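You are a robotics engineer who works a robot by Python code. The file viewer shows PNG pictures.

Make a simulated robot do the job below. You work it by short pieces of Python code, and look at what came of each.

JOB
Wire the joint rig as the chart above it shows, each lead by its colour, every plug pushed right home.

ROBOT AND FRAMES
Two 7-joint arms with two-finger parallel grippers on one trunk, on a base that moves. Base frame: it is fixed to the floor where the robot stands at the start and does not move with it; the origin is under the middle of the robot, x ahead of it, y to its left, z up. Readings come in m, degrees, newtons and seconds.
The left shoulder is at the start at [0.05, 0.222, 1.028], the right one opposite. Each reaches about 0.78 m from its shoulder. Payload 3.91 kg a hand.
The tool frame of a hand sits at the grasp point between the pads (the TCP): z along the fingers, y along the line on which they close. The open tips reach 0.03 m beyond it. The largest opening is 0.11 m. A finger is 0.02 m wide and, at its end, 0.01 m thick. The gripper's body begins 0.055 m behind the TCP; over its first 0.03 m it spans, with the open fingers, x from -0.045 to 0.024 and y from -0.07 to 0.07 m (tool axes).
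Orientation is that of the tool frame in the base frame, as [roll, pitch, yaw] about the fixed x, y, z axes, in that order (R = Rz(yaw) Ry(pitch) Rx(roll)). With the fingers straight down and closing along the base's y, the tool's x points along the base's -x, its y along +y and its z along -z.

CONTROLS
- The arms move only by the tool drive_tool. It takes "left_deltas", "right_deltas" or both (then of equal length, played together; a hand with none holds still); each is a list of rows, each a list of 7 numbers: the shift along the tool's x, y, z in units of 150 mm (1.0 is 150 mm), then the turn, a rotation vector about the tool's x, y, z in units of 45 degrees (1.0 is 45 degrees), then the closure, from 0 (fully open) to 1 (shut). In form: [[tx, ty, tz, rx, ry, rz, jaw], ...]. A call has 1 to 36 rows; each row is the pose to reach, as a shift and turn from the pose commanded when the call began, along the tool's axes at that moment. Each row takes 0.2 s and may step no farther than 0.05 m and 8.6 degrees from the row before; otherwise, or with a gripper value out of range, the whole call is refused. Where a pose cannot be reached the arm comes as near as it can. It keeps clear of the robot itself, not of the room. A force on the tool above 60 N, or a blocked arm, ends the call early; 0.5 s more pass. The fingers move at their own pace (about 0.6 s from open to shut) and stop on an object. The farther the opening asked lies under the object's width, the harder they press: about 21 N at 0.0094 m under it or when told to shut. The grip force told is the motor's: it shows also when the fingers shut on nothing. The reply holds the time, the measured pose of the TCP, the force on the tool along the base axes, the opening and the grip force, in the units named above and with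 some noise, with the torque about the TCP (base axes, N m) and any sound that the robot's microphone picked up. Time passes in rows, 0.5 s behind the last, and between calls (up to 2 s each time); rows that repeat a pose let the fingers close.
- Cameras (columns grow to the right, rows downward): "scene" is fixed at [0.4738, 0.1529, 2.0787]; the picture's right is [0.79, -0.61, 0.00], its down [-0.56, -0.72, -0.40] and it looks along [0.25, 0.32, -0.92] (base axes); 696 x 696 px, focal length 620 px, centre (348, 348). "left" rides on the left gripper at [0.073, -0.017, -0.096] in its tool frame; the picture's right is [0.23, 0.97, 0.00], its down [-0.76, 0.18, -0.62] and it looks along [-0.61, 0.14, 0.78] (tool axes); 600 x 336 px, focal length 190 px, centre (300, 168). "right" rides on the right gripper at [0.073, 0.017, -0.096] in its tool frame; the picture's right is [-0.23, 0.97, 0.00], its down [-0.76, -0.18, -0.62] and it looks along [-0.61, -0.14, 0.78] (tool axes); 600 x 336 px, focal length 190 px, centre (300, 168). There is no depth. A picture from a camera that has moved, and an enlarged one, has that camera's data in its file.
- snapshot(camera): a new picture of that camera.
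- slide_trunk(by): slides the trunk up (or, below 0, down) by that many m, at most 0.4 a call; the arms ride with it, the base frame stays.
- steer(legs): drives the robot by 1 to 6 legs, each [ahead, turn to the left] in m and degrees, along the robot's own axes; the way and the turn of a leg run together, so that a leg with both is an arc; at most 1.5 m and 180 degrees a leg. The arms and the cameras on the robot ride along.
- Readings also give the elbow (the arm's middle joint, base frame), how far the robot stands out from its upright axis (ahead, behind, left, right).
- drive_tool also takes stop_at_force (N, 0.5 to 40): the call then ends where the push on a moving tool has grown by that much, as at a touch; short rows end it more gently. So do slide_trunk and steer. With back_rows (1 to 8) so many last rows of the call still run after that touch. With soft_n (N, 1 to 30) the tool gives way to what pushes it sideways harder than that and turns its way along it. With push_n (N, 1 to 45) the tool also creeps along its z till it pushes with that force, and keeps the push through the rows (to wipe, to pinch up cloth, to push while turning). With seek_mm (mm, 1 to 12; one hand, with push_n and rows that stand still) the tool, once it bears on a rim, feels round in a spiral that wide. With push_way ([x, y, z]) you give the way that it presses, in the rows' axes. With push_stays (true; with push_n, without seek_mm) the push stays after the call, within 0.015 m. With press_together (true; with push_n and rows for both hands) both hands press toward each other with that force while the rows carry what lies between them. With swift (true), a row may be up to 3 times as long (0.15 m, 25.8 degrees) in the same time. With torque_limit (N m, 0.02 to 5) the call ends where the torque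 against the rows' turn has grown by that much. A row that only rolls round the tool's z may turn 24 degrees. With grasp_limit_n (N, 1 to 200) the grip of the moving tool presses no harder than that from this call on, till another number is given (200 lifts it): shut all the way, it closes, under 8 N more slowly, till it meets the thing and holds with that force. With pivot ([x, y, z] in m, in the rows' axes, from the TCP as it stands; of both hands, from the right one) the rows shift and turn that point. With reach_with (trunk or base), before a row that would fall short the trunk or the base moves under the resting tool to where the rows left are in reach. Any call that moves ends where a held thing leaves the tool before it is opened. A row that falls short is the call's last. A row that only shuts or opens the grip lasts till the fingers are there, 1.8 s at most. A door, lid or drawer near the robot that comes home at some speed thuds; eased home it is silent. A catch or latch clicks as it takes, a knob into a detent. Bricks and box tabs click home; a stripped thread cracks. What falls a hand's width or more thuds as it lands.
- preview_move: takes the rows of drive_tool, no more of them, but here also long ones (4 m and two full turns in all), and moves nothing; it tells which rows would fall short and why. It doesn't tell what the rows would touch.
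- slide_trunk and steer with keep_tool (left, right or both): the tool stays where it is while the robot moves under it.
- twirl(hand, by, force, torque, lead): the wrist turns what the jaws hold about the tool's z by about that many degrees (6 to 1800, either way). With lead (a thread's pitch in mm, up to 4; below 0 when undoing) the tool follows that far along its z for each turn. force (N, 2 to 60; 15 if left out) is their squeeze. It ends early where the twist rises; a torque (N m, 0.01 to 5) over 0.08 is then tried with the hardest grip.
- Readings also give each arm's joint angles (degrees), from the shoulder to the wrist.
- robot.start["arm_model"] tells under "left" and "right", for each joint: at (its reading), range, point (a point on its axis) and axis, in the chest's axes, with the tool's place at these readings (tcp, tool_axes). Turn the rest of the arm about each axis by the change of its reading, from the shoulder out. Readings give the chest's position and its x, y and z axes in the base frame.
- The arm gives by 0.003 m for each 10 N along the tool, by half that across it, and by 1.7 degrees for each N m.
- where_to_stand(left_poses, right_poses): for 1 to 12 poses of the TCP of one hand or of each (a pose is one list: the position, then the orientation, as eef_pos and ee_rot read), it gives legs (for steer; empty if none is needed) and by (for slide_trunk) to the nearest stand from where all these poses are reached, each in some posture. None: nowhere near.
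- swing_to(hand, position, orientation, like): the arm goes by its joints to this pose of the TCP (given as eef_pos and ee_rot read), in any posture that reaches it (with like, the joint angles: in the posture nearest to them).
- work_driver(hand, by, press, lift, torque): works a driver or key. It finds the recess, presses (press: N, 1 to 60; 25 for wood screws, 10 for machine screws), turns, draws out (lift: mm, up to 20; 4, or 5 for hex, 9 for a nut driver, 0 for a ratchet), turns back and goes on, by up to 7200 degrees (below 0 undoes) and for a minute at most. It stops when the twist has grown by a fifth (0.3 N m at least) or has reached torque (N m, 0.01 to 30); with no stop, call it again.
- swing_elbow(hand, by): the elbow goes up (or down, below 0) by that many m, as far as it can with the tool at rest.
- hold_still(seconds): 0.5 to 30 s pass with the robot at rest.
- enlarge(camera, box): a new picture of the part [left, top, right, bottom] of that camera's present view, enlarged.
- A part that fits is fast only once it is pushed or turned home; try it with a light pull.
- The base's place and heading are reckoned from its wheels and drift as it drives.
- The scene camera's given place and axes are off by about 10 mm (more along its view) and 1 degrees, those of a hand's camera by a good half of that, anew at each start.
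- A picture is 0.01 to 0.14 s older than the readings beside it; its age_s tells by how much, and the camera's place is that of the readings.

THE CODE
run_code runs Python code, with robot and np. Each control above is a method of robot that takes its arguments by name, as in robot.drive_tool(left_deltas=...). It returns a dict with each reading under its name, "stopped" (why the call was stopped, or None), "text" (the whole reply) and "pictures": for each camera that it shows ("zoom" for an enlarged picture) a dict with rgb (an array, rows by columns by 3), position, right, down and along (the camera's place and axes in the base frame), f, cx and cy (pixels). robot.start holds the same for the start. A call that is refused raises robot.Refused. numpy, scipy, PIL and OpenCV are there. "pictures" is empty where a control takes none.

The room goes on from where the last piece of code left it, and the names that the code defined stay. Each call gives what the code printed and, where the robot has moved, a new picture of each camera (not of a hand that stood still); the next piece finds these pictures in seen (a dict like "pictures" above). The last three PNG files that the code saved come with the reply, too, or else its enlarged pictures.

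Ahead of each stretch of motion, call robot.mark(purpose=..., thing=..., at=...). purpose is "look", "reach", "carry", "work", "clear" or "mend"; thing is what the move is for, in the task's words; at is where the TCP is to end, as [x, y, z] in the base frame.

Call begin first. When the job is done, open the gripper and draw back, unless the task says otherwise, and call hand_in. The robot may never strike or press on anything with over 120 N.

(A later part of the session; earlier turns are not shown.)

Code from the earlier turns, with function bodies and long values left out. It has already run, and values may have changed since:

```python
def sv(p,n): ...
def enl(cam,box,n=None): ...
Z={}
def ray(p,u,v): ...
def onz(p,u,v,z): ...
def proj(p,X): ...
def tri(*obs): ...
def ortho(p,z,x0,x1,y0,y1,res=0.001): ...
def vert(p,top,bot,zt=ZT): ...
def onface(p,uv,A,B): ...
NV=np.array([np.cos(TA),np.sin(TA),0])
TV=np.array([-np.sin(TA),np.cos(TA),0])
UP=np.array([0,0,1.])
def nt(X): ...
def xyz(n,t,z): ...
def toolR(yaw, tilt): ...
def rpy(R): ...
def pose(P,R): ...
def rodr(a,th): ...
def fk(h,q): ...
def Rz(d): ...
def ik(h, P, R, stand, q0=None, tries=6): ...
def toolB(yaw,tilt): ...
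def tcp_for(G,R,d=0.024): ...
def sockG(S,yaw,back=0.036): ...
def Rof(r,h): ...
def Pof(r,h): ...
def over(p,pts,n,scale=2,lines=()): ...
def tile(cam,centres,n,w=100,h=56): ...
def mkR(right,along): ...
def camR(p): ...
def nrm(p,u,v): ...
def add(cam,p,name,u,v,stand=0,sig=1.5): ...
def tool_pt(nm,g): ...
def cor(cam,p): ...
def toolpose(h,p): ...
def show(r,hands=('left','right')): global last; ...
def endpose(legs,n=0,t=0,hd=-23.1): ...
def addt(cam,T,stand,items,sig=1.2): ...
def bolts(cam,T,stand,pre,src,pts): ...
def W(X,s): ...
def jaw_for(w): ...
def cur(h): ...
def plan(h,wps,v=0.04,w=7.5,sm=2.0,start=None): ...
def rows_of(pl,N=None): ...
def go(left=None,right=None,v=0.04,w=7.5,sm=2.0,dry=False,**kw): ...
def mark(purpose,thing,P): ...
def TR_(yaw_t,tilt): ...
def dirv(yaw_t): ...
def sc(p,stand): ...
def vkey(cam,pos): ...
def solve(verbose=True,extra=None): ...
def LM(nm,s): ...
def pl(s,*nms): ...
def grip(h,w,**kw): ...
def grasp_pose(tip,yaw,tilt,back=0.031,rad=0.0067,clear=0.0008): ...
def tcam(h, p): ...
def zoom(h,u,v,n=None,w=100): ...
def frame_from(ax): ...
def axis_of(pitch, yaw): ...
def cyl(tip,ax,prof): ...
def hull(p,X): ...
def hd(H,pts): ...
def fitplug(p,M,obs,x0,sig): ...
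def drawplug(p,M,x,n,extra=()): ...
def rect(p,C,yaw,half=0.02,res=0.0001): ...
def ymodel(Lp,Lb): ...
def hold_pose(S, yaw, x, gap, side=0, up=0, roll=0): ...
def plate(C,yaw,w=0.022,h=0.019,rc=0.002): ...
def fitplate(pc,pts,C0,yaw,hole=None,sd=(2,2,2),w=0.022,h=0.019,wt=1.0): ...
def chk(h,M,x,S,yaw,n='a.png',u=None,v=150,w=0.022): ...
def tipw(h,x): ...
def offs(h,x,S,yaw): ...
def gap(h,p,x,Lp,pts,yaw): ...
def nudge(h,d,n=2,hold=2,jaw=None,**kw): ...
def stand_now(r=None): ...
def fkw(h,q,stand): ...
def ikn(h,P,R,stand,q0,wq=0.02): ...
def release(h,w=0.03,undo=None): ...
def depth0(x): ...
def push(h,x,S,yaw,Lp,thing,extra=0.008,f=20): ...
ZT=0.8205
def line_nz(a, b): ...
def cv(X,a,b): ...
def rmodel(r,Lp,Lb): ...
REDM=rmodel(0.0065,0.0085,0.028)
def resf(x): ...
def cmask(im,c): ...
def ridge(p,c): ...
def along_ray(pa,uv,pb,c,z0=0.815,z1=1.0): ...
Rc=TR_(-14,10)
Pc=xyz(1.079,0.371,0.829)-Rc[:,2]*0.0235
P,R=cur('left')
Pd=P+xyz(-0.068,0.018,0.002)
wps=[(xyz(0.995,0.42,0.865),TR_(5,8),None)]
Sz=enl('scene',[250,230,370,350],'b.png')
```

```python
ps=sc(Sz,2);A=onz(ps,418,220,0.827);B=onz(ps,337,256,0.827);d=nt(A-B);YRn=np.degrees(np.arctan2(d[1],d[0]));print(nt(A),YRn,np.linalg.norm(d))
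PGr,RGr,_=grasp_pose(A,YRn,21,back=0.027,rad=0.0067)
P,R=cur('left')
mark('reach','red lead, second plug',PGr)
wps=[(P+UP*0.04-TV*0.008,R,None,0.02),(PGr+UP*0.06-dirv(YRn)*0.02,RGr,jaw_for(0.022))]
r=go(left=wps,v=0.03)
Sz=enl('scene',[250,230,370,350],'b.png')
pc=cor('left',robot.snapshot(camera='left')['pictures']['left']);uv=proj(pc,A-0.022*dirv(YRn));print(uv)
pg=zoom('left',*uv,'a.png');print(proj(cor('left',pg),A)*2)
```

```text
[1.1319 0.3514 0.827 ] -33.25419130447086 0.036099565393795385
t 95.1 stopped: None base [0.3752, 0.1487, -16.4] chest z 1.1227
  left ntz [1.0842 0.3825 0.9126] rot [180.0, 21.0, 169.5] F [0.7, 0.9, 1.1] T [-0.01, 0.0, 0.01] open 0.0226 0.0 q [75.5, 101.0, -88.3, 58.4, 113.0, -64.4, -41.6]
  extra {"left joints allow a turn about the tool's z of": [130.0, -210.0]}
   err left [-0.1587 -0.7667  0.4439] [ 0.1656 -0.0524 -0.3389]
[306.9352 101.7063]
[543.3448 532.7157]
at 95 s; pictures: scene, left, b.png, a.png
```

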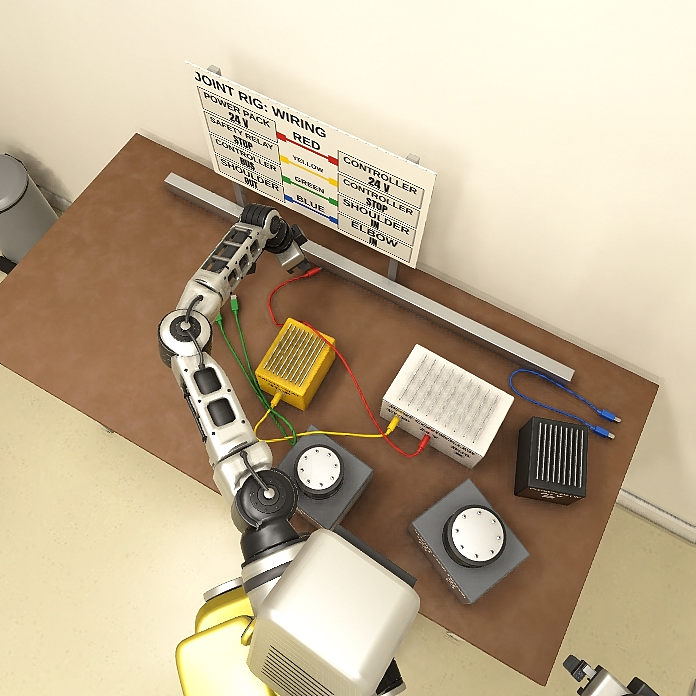

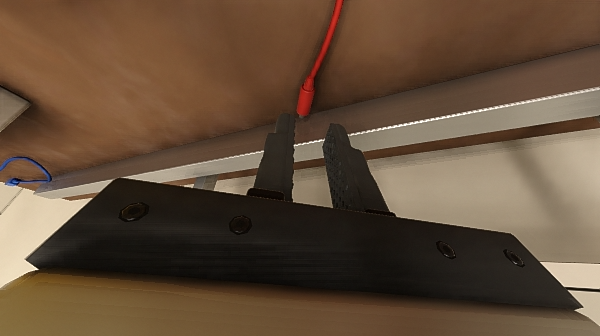

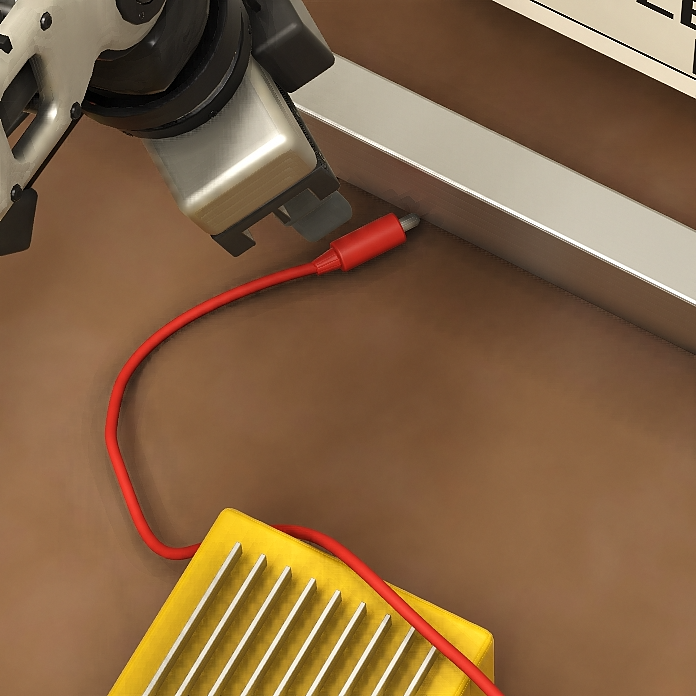

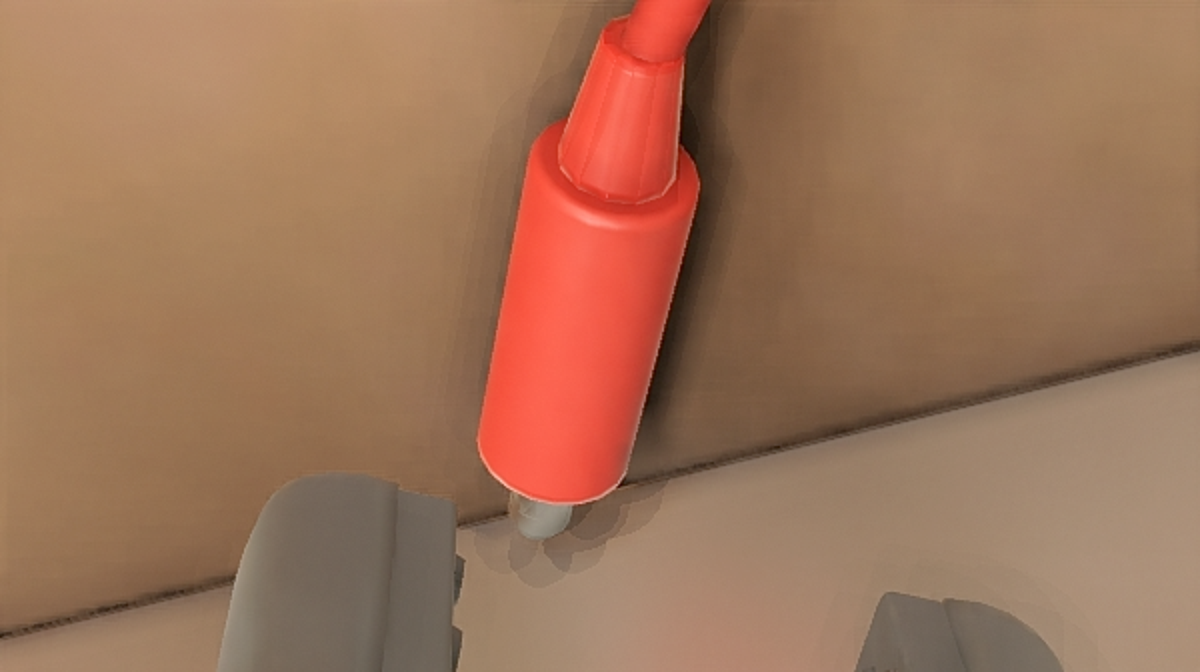

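```python
obs=dict(body=np.array([(529,160),(479,438),(504,299),(699,192),(627,470),(663,331),(483,460),(520,494),(565,504),(605,495),(542,133),(562,121),(688,152),(699,178)])/2,pin=np.array([(511,512),(520,532),(538,539),(562,530),(572,508)])/2)
P,R=cur('left');x0=np.r_[R.T@(A-P)*1000,21,0]
xx=fitplug(tcam('left',pg),REDM,obs,x0,np.array([5,5,5,0.3,2]));tipR=P+R@xx[:3]/1000;a=nt(R@axis_of(*xx[3:]));YRn=np.degrees(np.arctan2(a[1],a[0]));print(nt(tipR),YRn)
o_=cor('left',pg)['position'];tipR=o_+(tipR-o_)*(0.8272-o_[2])/(tipR[2]-o_[2]);print(nt(tipR))
print('rail',nt(onz(cor('left',pg),650/2,478/2,0.8205)))
PGr,RGr,_=grasp_pose(tipR,YRn,21,back=0.027,rad=0.0067);PGr=PGr-dirv(YRn+90)*0.0008
print('finger B corner',nt(PGr+RGr@[-0.01,0.0205,0.03]))
r=go(left=[(PGr+UP*0.025-dirv(YRn)*0.008,RGr,None,0.025)],sm=1.2)
r=go(left=[(PGr,RGr,None,0.008)],sm=1,stop_at_force=5)
p0=zoom('left',310,135,'a.png')
```

```text
fit [-21.1733   0.0466 100.3478  20.9188   2.8488] sd [0.2578 0.1083 0.6329 0.2831 0.2072] res [ 0.5  0.6  0.8  0.8  0.4  0.8 -0.3 -0.6 -0.3 -0.1  0.1 -0.2 -1.1  0.4  0.7 -0.6  0.1  0.5 -0.2]
[1.1308 0.3513 0.8271] -30.744653243124613
[1.1307 0.3513 0.8272]
rail [1.1346 0.3601 0.8205]
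finger B corner [1.1264 0.3768 0.8285]
t 96.2 stopped: None base [0.3752, 0.1487, -16.4] chest z 1.1227
  left ntz [1.0913 0.3736 0.8766] rot [179.9, 21.0, 172.3] F [0.0, -0.1, -0.4] T [-0.01, -0.03, 0.02] open 0.0226 0.0 q [73.4, 98.2, -94.2, 57.4, 117.3, -57.1, -39.9]
  extra {"left joints allow a turn about the tool's z of": [130.0, -210.0]}
   err left [-0.6742  0.6152 -1.6724] [ 0.0953 -0.0934 -0.131 ]
t 97.8 stopped: None base [0.3752, 0.1487, -16.4] chest z 1.1227
  left ntz [1.0984 0.3701 0.8547] rot [179.9, 21.1, 172.8] F [-0.3, -0.9, -0.3] T [0.01, 0.03, -0.02] open 0.0226 0.1 q [71.8, 94.8, -97.6, 53.9, 121.8, -53.7, -41.8]
  extra {"left joints allow a turn about the tool's z of": [130.0, -210.0]}
   err left [0.6065 0.3857 0.4059] [ 0.0491 -0.0273  0.3557]
at 98 s; pictures: scene, left, a.png
```

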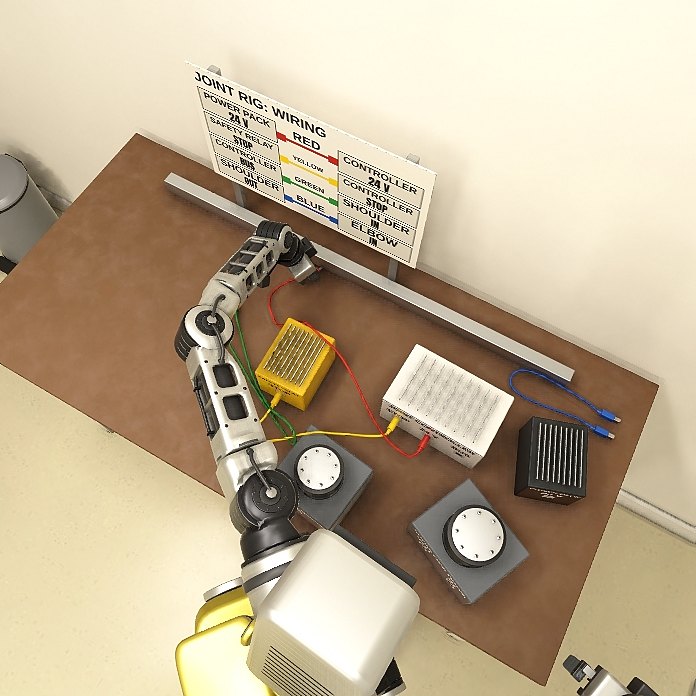

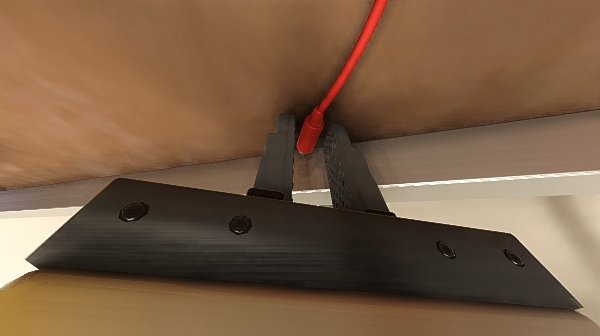

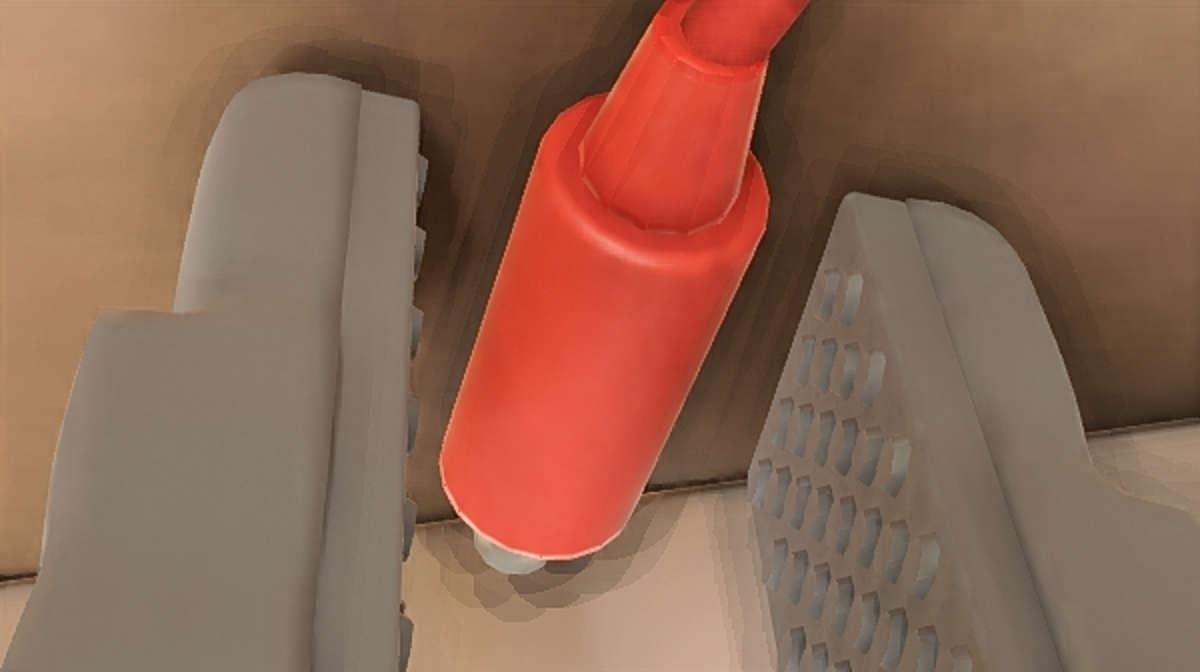

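```python
obs=dict(body=np.array([(541,143),(441,458),(491,300),(766,228),(622,530),(694,379),(445,490),(485,538),(545,560),(595,549),(565,110),(603,94),(757,158),(769,200)])/2,pin=np.array([(477,545),(495,568),(518,574),(542,567)])/2)
x1=fitplug(tcam('left',p0),REDM,obs,np.array([-23,0,36,21,0]),np.array([3,3,3,0.3,2]));dz=depth0(x1)-26.6;print(depth0(x1))
if dz>0.6:
    r=nudge('left',-UP*min(dz,2.0)/1000,n=1,hold=0);P,R=cur('left');x1[:3]+=R.T@UP*min(dz,2.0)
r=grip('left',0.0)
p1=zoom('left',310,135,'a.png')
SP=LM('pp_s',2);YP=18.6
xg=x1.copy();xg[1]=-0.1;xg[4]=-0.1
P2,R2=hold_pose(SP,YP,xg,0.016,side=0.0);print(nt(P2))
P,R=cur('left')
wps=[(P+UP*0.05-NV*0.02,None,None,0.025),(xyz(1.03,0.25,1.03),TR_(-55,21),None),(xyz(0.98,-0.10,1.05),TR_(-45,21),None),(xyz(0.84,-0.29,1.0),TR_(10,21),None),(P2+UP*0.045,R2,None,0.025),(P2,R2,None,0.015)]
go(left=wps,v=0.04,dry=True)
```

```text
fit [-24.0425   0.5977  38.698   20.9685  -0.2989] sd [0.2446 0.0959 0.3609 0.2662 0.1863] res [ 0.4  0.4  1.   0.2  0.5  1.  -0.5 -0.8 -1.2  0.7  0.1 -0.1 -0.9  0.5  0.6  0.1  0.3 -0.2]
29.4841238702523
t 98.3 stopped: None base [0.3752, 0.1487, -16.4] chest z 1.1227
  left ntz [1.0996 0.3701 0.8524] rot [179.9, 21.1, 172.8] F [-0.4, 0.7, -0.2] T [0.0, 0.0, -0.02] open 0.0226 0.1 q [71.6, 94.6, -98.0, 53.7, 122.3, -53.3, -42.0]
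  extra {"left joints allow a turn about the tool's z of": [130.0, -210.0]}
t 99.3 stopped: None base [0.3752, 0.1487, -16.4] chest z 1.1227
  left ntz [1.1003 0.3688 0.8519] rot [179.9, 21.1, 172.8] F [0.1, -0.2, -0.4] T [0.02, 0.0, -0.02] open 0.0118 20.9 q [71.6, 94.5, -97.9, 53.7, 122.2, -53.3, -41.9]
  extra {'left_mean force': [-0.12, -0.06, -0.1], 'right_mean force': [0.25, 0.14, 0.16], "left joints allow a turn about the tool's z of": [130.0, -210.0]}
[ 0.8347 -0.3125  0.8929]
31 every row is in reach
at 99 s; pictures: scene, left, a.png
```

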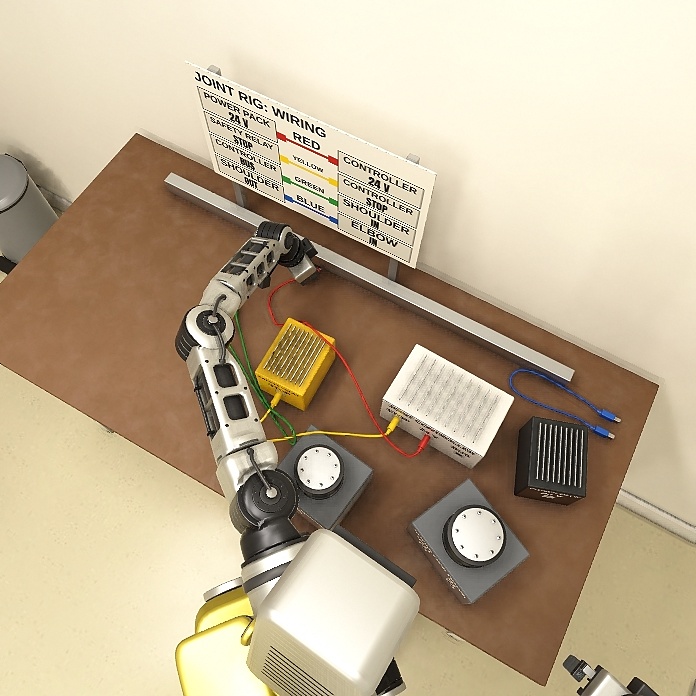

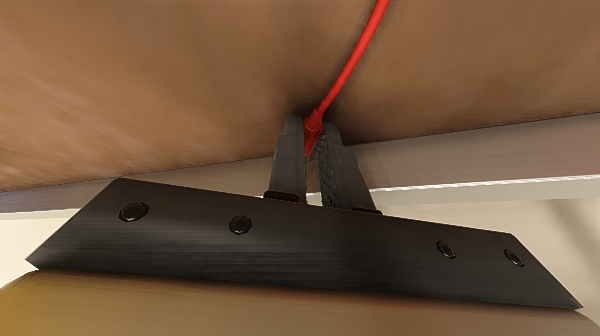

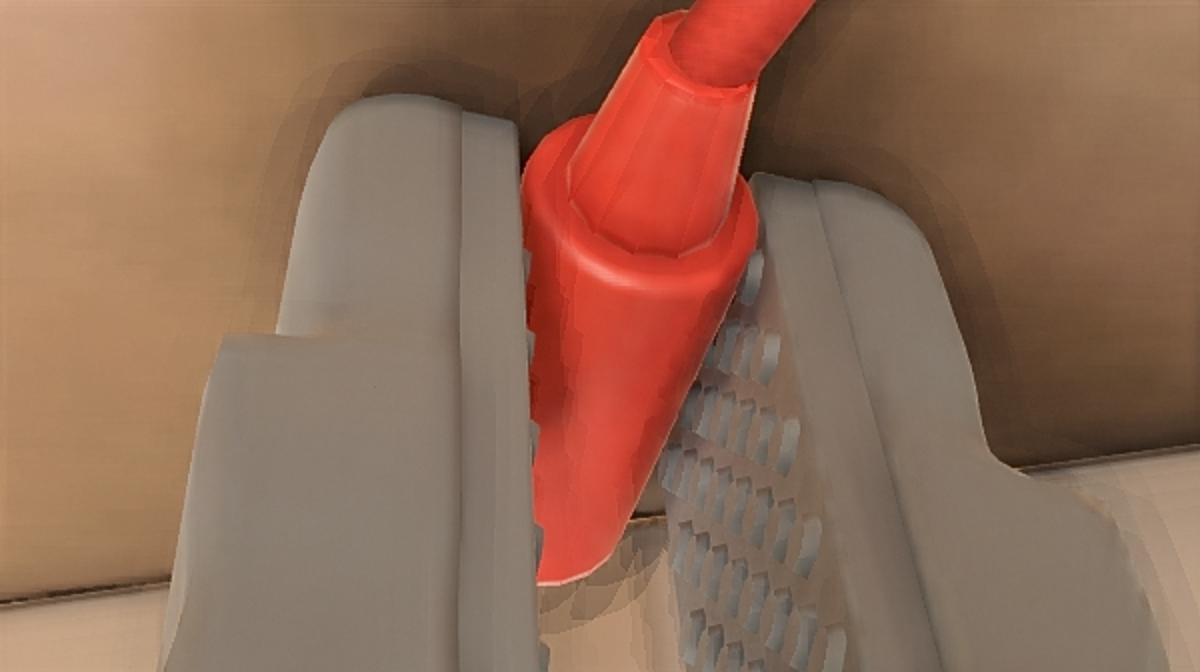

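```python
obs=dict(body=np.array([(524,175),(545,138),(590,115),(745,180),(758,220),(748,262),(690,385),(614,555),(592,575),(550,585)])/2)
xg=fitplug(tcam('left',p1),REDM,obs,xg,np.array([1,.4,0.6,0.4,.5]))
P2,R2=hold_pose(SP,YP,xg,0.012)
mark('carry','red plug to the power pack 24 V socket',P2)
r=go(left=[(P+UP*0.05-NV*0.02,None,None,0.025),(xyz(1.03,0.25,1.04),TR_(-55,21),None),(xyz(0.98,-0.10,1.05),TR_(-45,21),None)])
```

```text
fit [-24.6508   0.0326  36.447   20.5592  -0.0416] sd [0.2411 0.1819 0.3762 0.3581 0.28  ] res [ 0.8  0.5 -0.6 -0.8  0.   0.7  1.7 -0.1 -1.2 -0.6]
t 103.3 stopped: None base [0.3752, 0.1487, -16.4] chest z 1.1236
  left ntz [ 0.979  -0.1004  1.0512] rot [-179.8, 21.2, 157.9] F [0.4, -0.2, 0.0] T [-0.01, 0.0, 0.03] open 0.0118 21.4 q [84.8, 58.5, -63.2, 100.6, 79.3, -94.8, 33.1]
  extra {"left joints allow a turn about the tool's z of": [200.0, -140.0]}
   err left [-0.2173  0.7903  0.8838] [-0.2876 -0.071  -0.3147]
at 103 s; pictures: scene, left
```

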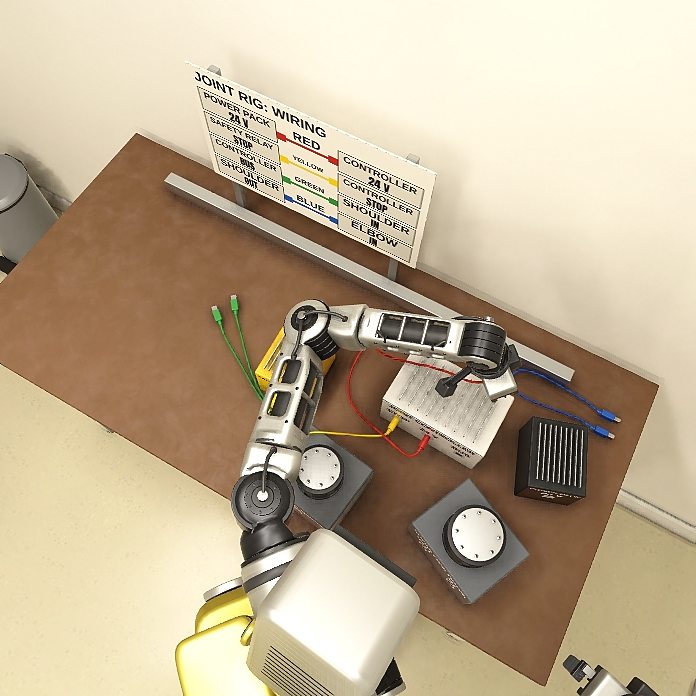

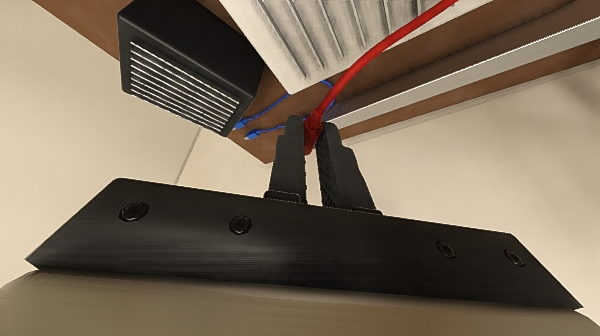

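```python
BL=zoom('left',255,125,'c.png')
r=go(left=[(xyz(0.84,-0.29,1.03),TR_(8,21),None),(P2+UP*0.045,R2,None,0.025),(P2,R2,None,0.015)],v=0.035)
p3=chk('left',REDM,xg,SP,YP,v=160)
```

```text
t 107.3 stopped: None base [0.3752, 0.1487, -16.4] chest z 1.1253
  left ntz [ 0.8409 -0.312   0.8924] rot [-179.9, 20.7, -138.0] F [0.1, -0.2, 0.5] T [0.07, -0.04, -0.02] open 0.0118 21.3 q [85.9, 6.2, -95.0, 69.2, 70.6, -94.6, 122.1]
  extra {"left joints allow a turn about the tool's z of": [290.0, -50.0]}
   err left [ 1.8231 -0.3324  0.4824] [ 0.1497 -0.0965  0.3101]
at 107 s; pictures: scene, left, c.png, a.png
```

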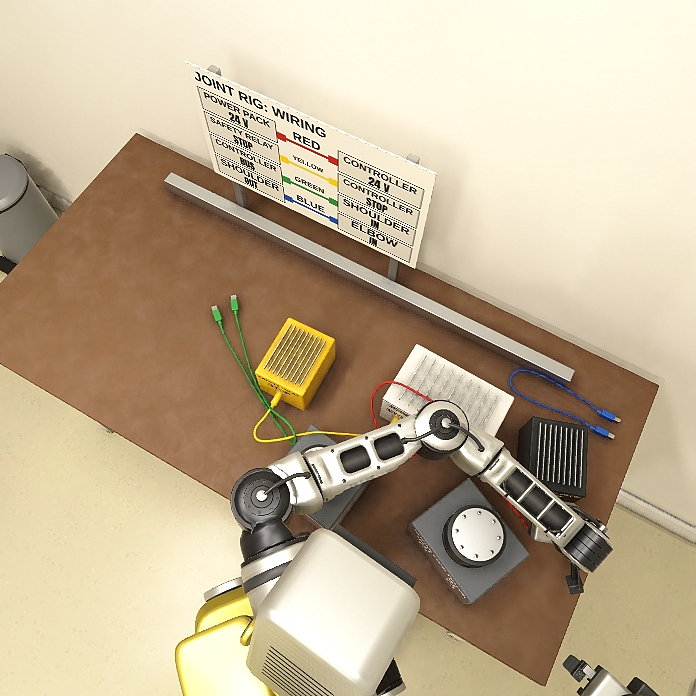

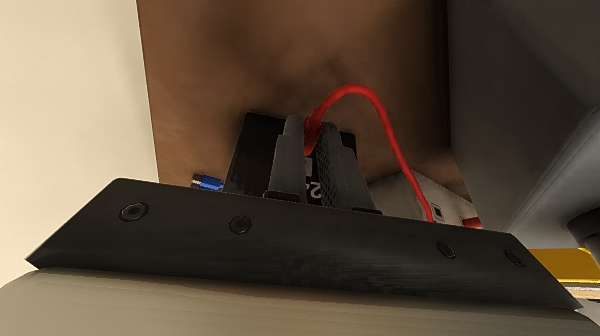

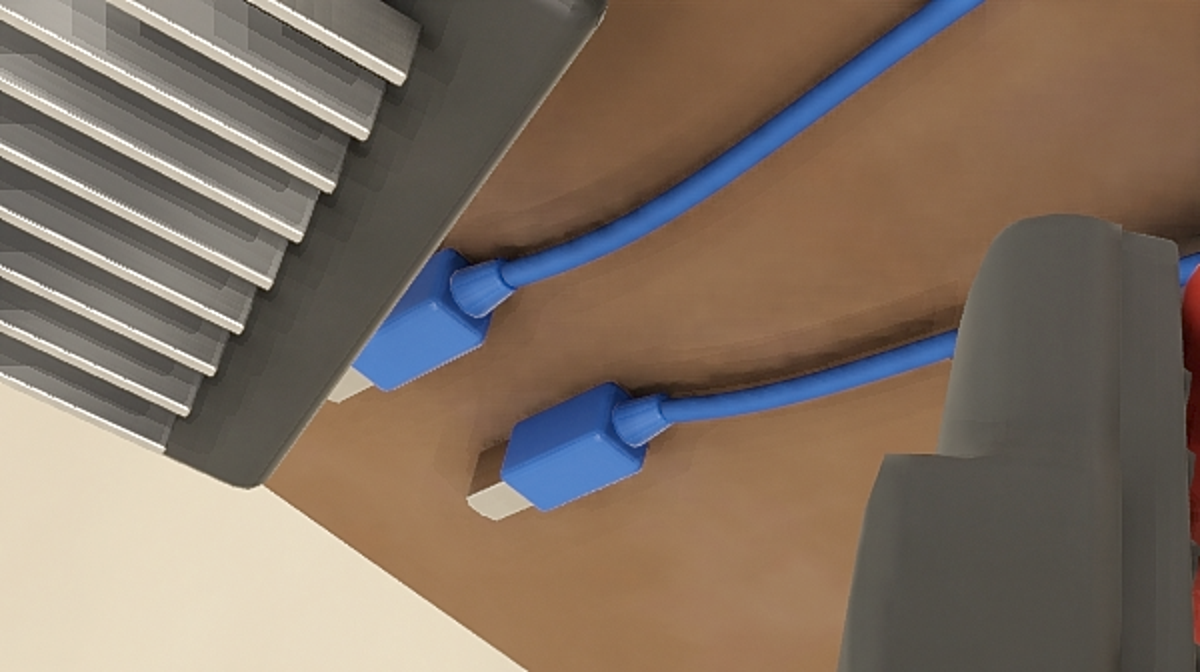

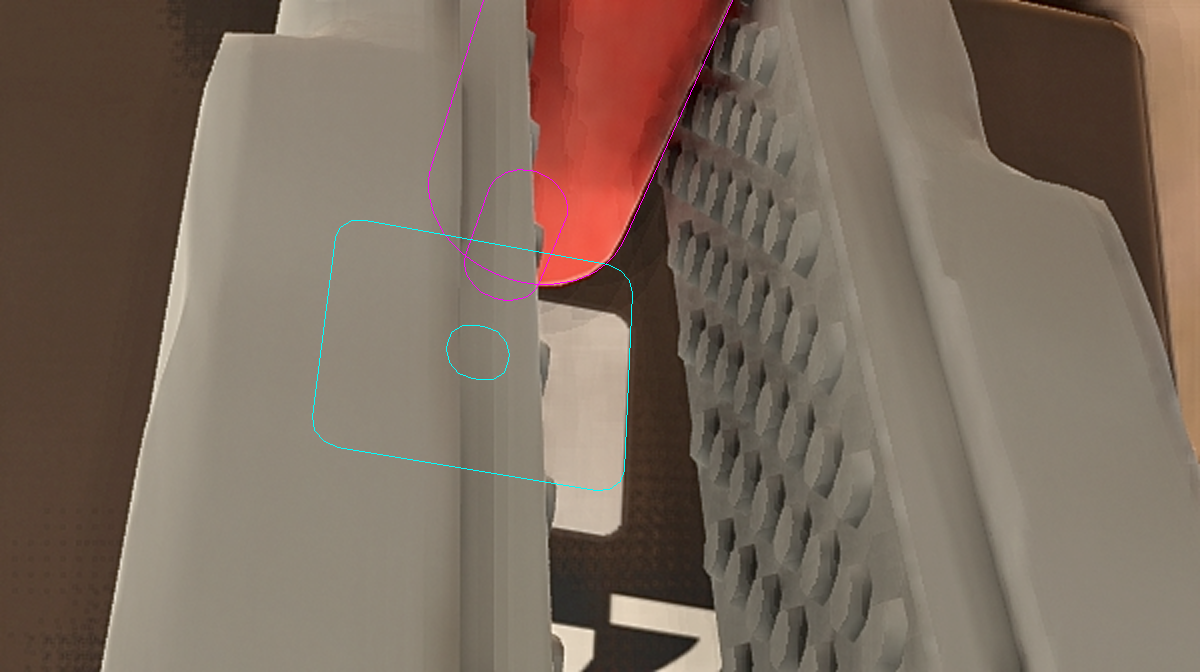

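```python
pw=zoom('left',298,150,'a.png',w=170)
for zs in (0.8685,0.8697,0.871):
    S_=SP.copy();S_[2]=zs
    S=fitplate(cor('left',p3),np.array([(630,330),(621,520),(557,527),(600,535),(545,301),(612,311)])/2,S_,YP,sd=(4,3,0.1),w=0.0212,h=0.0182)
S=fitplate(cor('left',p3),np.array([(630,330),(621,520),(557,527),(600,535),(545,301),(612,311)])/2,SP,YP,sd=(4,3,4),w=0.0212,h=0.0182)
print(nt(cur('left')[0]),nt(Pof(last,'left')))
```

```text
plate shift [4.0563 1.7094 0.0478] sd [0.204  0.1368 0.0993] res [ 0.2  1.  -1.8 -2.5 -1.3 -2.5]
plate shift [2.1565 1.1677 0.035 ] sd [0.2072 0.1181 0.0992] res [ 0.2  0.7 -1.1 -1.9 -0.6 -2. ]
plate shift [0.1092 0.605  0.0149] sd [0.2059 0.1166 0.0992] res [ 0.   0.5 -0.2 -1.2  0.2 -1.4]
plate shift [-1.0499  0.2863  4.4106] sd [1.2043 0.3462 0.7485] res [-0.1  0.4  0.3 -0.8  0.6 -1. ]
[ 0.8408 -0.3116  0.8933] [ 0.8409 -0.312   0.8924]
at 107 s; pictures: a.png
```

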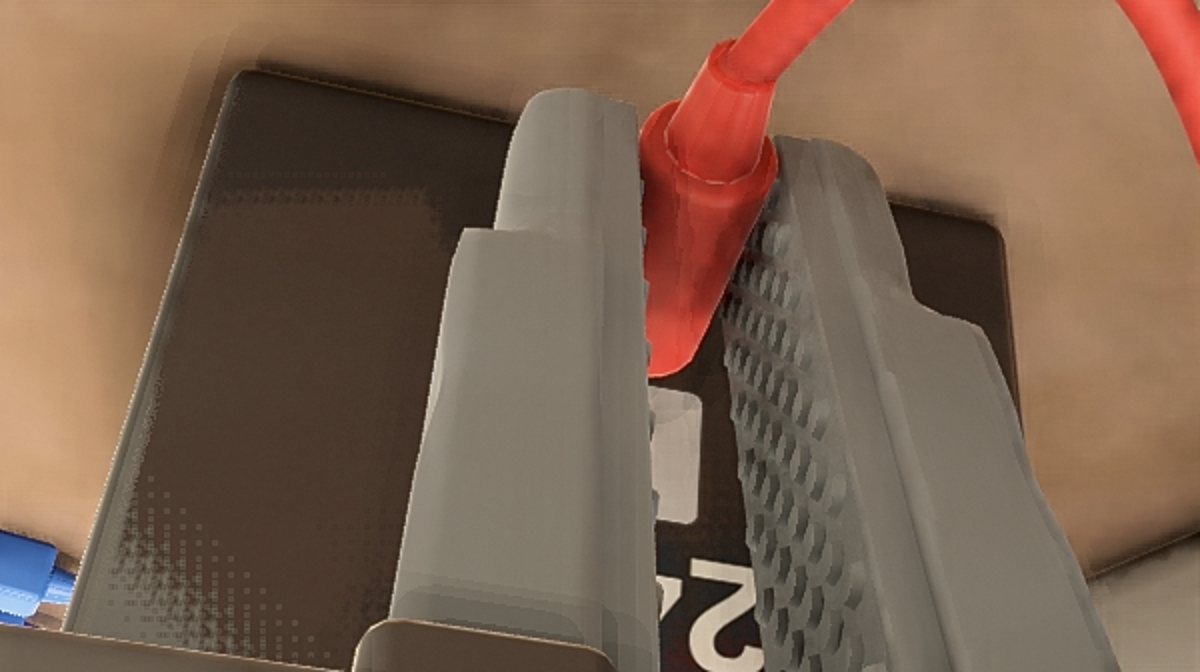

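```python
S_=SP.copy();S_[2]=0.8708
S=fitplate(cor('left',p3),np.array([(630,330),(621,520),(557,527),(600,535),(545,301),(612,311)])/2,S_,YP,sd=(4,3,0.1),w=0.0212,h=0.0182)
pc=cor('left',pw);ty=dirv(YP+90);S1=S+dirv(YP)*0.0015
for uv in [(228,90),(62,628),(1004,240),(1021,420),(262,71),(510,125),(990,223)]:
    X=onface(pc,(uv[0]/2,uv[1]/2),S1,S1+ty)[0];print(uv,round((X-S)@ty*1000,1),round((X-S)[2]*1000,1))
d=nt(onz(pc,990/2,223/2,0.8215)-onz(pc,131,35.5,0.8215));print('yaw',np.degrees(np.arctan2(d[1],d[0]))-90)
```

```text
plate shift [0.424  0.6915 0.0181] sd [0.2061 0.1168 0.0992] res [ 0.   0.6 -0.3 -1.3  0.1 -1.5]
(228, 90) -54.8 -44.4
(62, 628) -55.0 32.2
(1004, 240) 53.9 -45.9
(1021, 420) 53.8 -15.2
(262, 71) -51.4 -49.0
(510, 125) -17.9 -48.5
(990, 223) 52.0 -48.6
yaw 18.382933534242753
at 107 s; pictures: none, as the robot has not moved
```

```python
S=S-ty*0.0002;YP=18.5
def push(h,x,S,yaw,Lp,thing,extra=0.008,f=20):
    o=offs(h,x,S,yaw);P,R=cur(h);g=-o[0]/1000
    P0_=P-dirv(yaw+90)*o[1]/1000-UP*o[2]/1000+dirv(yaw)*g
    Pa=P0_-dirv(yaw)*min(0.004,g-0.001);Pe=P0_+dirv(yaw)*(Lp+extra)
    mark('work',thing,Pe-dirv(yaw)*extra)
    r=go(**{h:[(Pa,R,None,0.003),(Pe,R,None,0.0025)]},sm=1,stop_at_force=f);print('F',nt(r[h+'_wrist_force']))
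    offs(h,x,S,yaw);return r
r=push('left',xg,S,YP,0.0085,'red plug into the power pack 24 V socket',extra=0.0075,f=18)
p4=chk('left',REDM,xg,S,YP,v=140)
```

```text
tip-socket (along,side,up) mm [-10.7248  -1.1913  -2.899 ] axis yaw,pitch 0.4100184500229251 0.17179438373665487
t 109.9 stopped: None base [0.3752, 0.1487, -16.4] chest z 1.1266
  left ntz [ 0.8589 -0.3037  0.8972] rot [179.8, 19.9, -138.3] F [-8.6, -6.2, 1.3] T [-0.09, 0.18, 0.05] open 0.0118 20.9 q [86.1, 8.6, -94.2, 69.0, 70.9, -94.0, 119.0]
  extra {"left joints allow a turn about the tool's z of": [290.0, -70.0], 'heard': 'snap'}
   err left [-7.1372 -1.5238 -1.016 ] [-0.4648  0.8667 -0.2179]
F [-10.343   -2.3288   1.3   ]
tip-socket (along,side,up) mm [ 8.3208  0.7857 -1.6115] axis yaw,pitch 0.19333356624770534 -0.7836895789948314
at 110 s; pictures: scene, left, a.png
```

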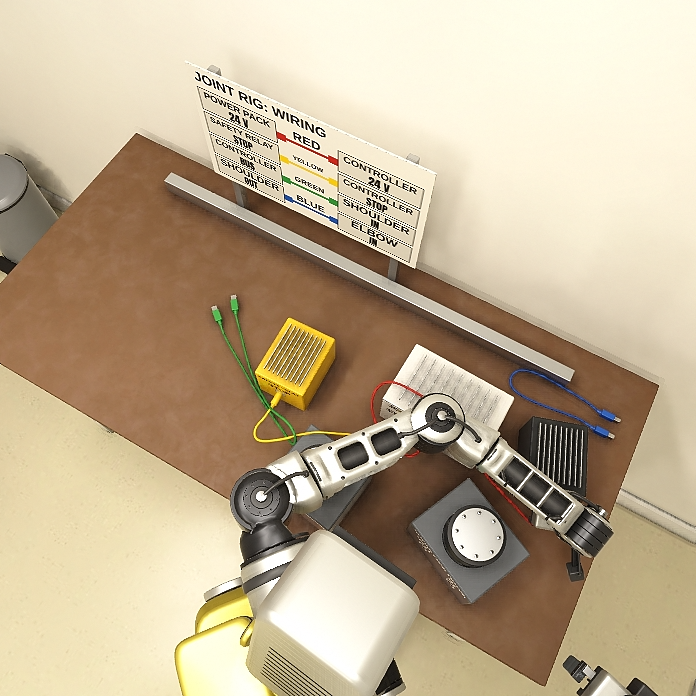

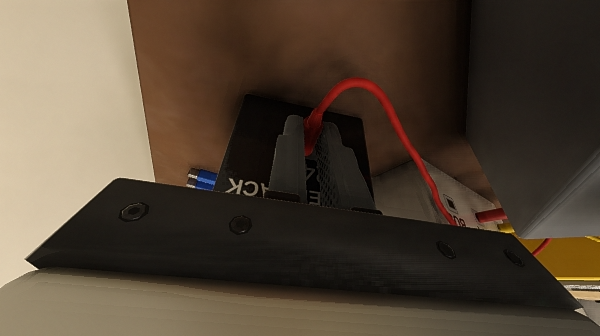

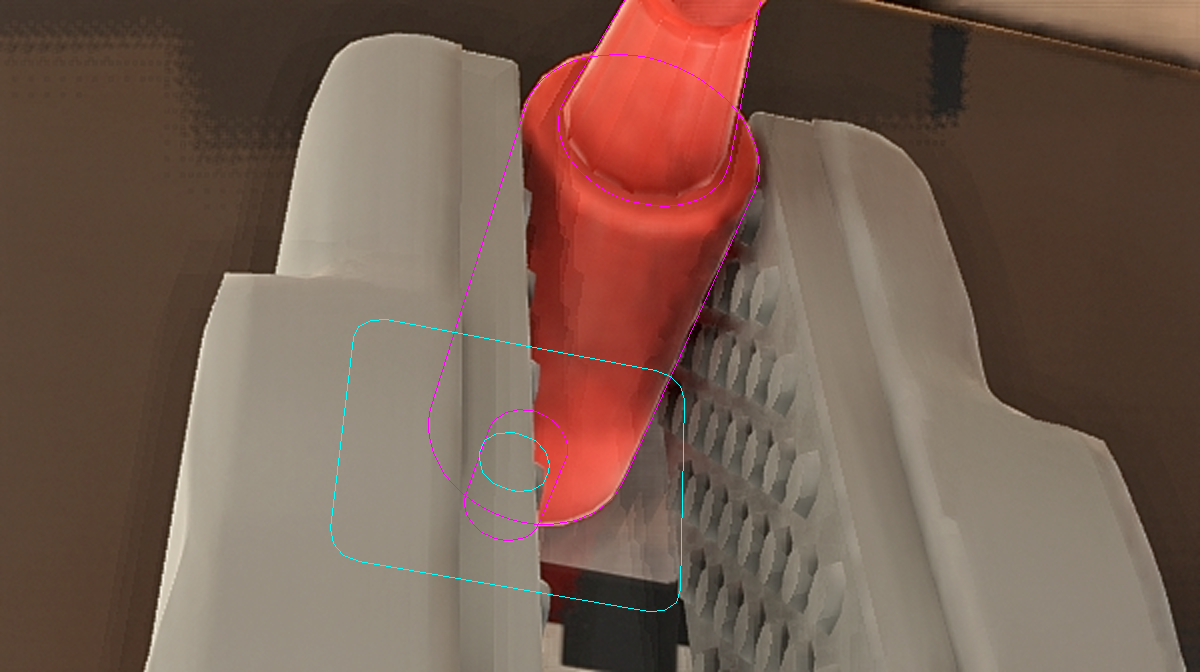

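```python
gap('left',p4,xg,0.0085,[(560,570),(600,578),(660,587)],YP)
r=nudge('left',-dirv(YP)*0.0098,n=3,hold=2);print(nt(r['left_mean force']))
p5=zoom('left',310,140,'a.png')
pb=sc(Z['bp'],2)
BP={}
for k,(a,b) in dict(far=((588,357),(378,255)),near=((518,545),(305,442))).items():
    A=onz(pb,*a,ZT+0.0145);B=onz(pb,*b,ZT+0.016);d=nt(A-B);BP[k]=(A,np.degrees(np.arctan2(d[1],d[0])));print(k,nt(A),nt(B),np.linalg.norm(d),BP[k][1])
pb=sc(Z['b'],2);pts=np.array([onz(pb,*uv,ZT+0.003) for uv in [(645,180),(600,145),(540,113),(490,92),(462,95),(450,115),(465,143),(510,168),(570,188),(630,218)]]);print('blue cable',np.linalg.norm(np.diff(pts,axis=0),axis=1).sum(),[nt(x)[:2] for x in pts])
print('pp top',[nt(onz(sc(Z['pp'],2),*uv,0.92)) for uv in [(190,500),(528,563),(543,150),(220,95)]])
for stn in [(0.41,-0.045,-78,1.125),(0.403,-0.01,-80,1.125)]:
    for G in (xyz(1.117,-0.345,0.835),xyz(1.14,-0.345,0.83)):
        Rb=TR_(-89,18);q,e=ikn('left',G-Rb[:,2]*0.026,Rb,stn,[70,100,-85,50,115,-65,-50]);print(stn,q,e)
```

```text
plate shift [-0.365   0.     -0.0003] sd [0.1883 0.2    0.0999] res [ 0.1 -0.4  0.3]
t 111.0 stopped: None base [0.3753, 0.1488, -16.3] chest z 1.1261
  left ntz [ 0.8584 -0.3044  0.8934] rot [179.9, 20.8, -137.9] F [2.2, 2.4, 1.5] T [0.1, -0.09, 0.01] open 0.0118 21.2 q [86.1, 8.0, -94.5, 68.9, 70.1, -94.5, 119.9]
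  extra {'left_mean force': [1.58, 2.64, 2.57], 'right_mean force': [0.0, 0.35, -0.12], "left joints allow a turn about the tool's z of": [290.0, -50.0]}
[2.4891 1.8084 2.57  ]
far [ 1.1153 -0.3768  0.835 ] [ 1.1143 -0.3367  0.8365] 0.04014472544119276 -88.51711840438806
near [ 1.0758 -0.3773  0.835 ] [ 1.0745 -0.3371  0.8365] 0.0402492995611402 -88.16878910652376
blue cable 0.4119312791658352 [array([ 1.119 , -0.3286]), array([ 1.1311, -0.2788]), array([ 1.1335, -0.2166]), array([ 1.1301, -0.1661]), array([ 1.1138, -0.1435]), array([ 1.089 , -0.1414]), array([ 1.0697, -0.1651]), array([ 1.0675, -0.2122]), array([ 1.0768, -0.2692]), array([ 1.0768, -0.329 ])]
pp top [array([ 0.8671, -0.2434,  0.92  ]), array([ 0.9012, -0.3456,  0.92  ]), array([ 1.0328, -0.3025,  0.92  ]), array([ 0.9978, -0.2006,  0.92  ])]
(0.41, -0.045, -78, 1.125) [ 72.6285  78.4542 -86.1693  55.2143 106.2342 -62.7566 -38.8673] 0.003116310599020457
(0.41, -0.045, -78, 1.125) [ 72.6574  73.649  -86.3789  43.4499 109.4599 -64.5751 -46.3844] 0.005248786306154756
(0.403, -0.01, -80, 1.125) [ 73.9331  73.4193 -86.6366  45.2508 107.4505 -64.371  -41.7893] 0.004220350797617067
(0.403, -0.01, -80, 1.125) [ 73.9389  66.4999 -86.5404  29.1015 111.0953 -67.178  -51.452 ] 0.018980474012392022
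at 111 s; pictures: scene, a.png
```

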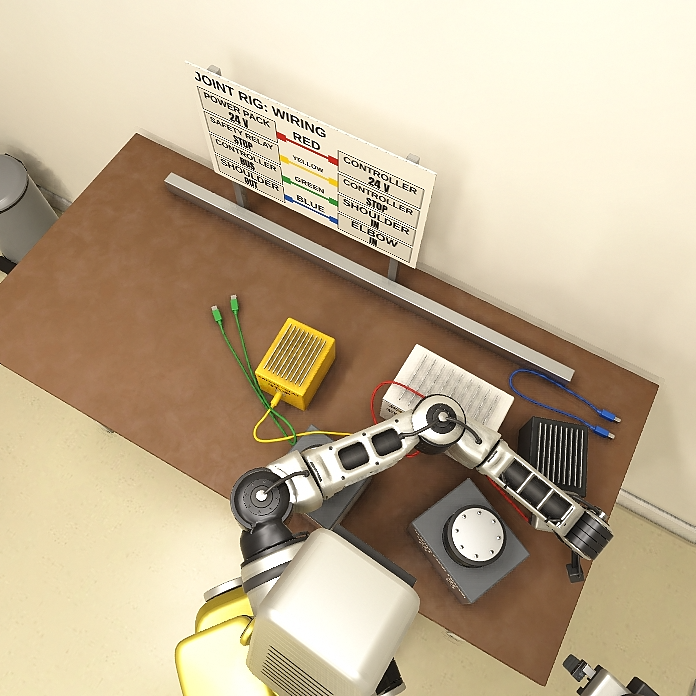

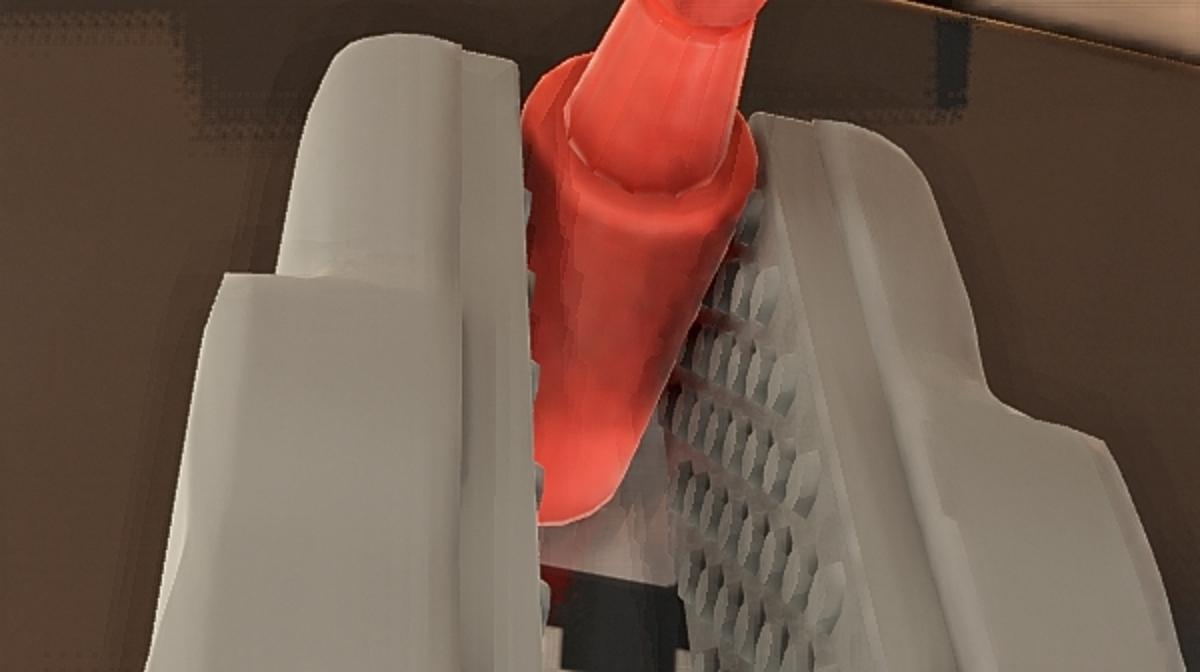

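```python
Pup=xyz(0.95,-0.28,1.06)
mark('clear','red plug in the power pack',Pup)
r=release('left',0.03,dirv(YP)*0.0015)
pr1=zoom('left',310,140,'a.png')
P,R=cur('left')
r=go(left=[(P+UP*0.12-dirv(YP)*0.005,R,None,0.03),(Pup,TR_(-40,15),jaw_for(0.034))])
mark('reach','blue lead, first plug',xyz(1.115,-0.342,0.862))
r=robot.steer(legs=[[0.04,-37]],keep_tool='left');show(r);print(stand_now(),r['stands out'])
```

```text
t 115.0 stopped: None base [0.3752, 0.1487, -16.4] chest z 1.1265
  left ntz [ 0.95   -0.2795  1.0607] rot [179.7, 15.3, 162.8] F [0.3, -0.6, -0.7] T [0.02, -0.02, 0.04] open 0.0332 0.1 q [99.9, 22.8, -83.4, 65.9, 83.6, -92.1, 41.9]
  extra {"left joints allow a turn about the tool's z of": [210.0, -130.0]}
   err left [-0.6973 -0.4492  1.4856] [ 0.201  -0.2374 -0.284 ]
t 117.9 stopped: stopped in leg 1: the robot was blocked (the scanner: something stands in the base's way); the commanded pose is now the measured one base [0.3779, 0.1501, -18.5] chest z 1.1254
  left ntz [ 0.9497 -0.2792  1.0607] rot [179.6, 15.0, 162.7] F [0.7, 0.8, 0.4] T [0.01, 0.01, -0.01] open 0.0332 0.1 q [99.8, 26.7, -83.0, 69.8, 83.4, -93.1, 43.8]
  right ntz [ 0.5777 -0.4313  1.1024] rot [-179.9, 10.2, -173.9] F [-0.1, 0.5, 0.1] T [0.02, 0.0, 0.04] open 0.1097 0.0 q [139.4, 49.0, -118.6, 110.8, 117.1, -81.4, 29.5]
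  extra {'stops so far': 1, 'stopped in leg 1': "the robot was blocked (the scanner: something stands in the base's way); the commanded pose is now the measured one"}
(np.float64(0.40649034504007925), np.float64(-0.010198989616493037), -41.6, 1.1254) [0.613, 0.293, 0.405, 0.506]
at 118 s; pictures: scene, right, left, a.png
```

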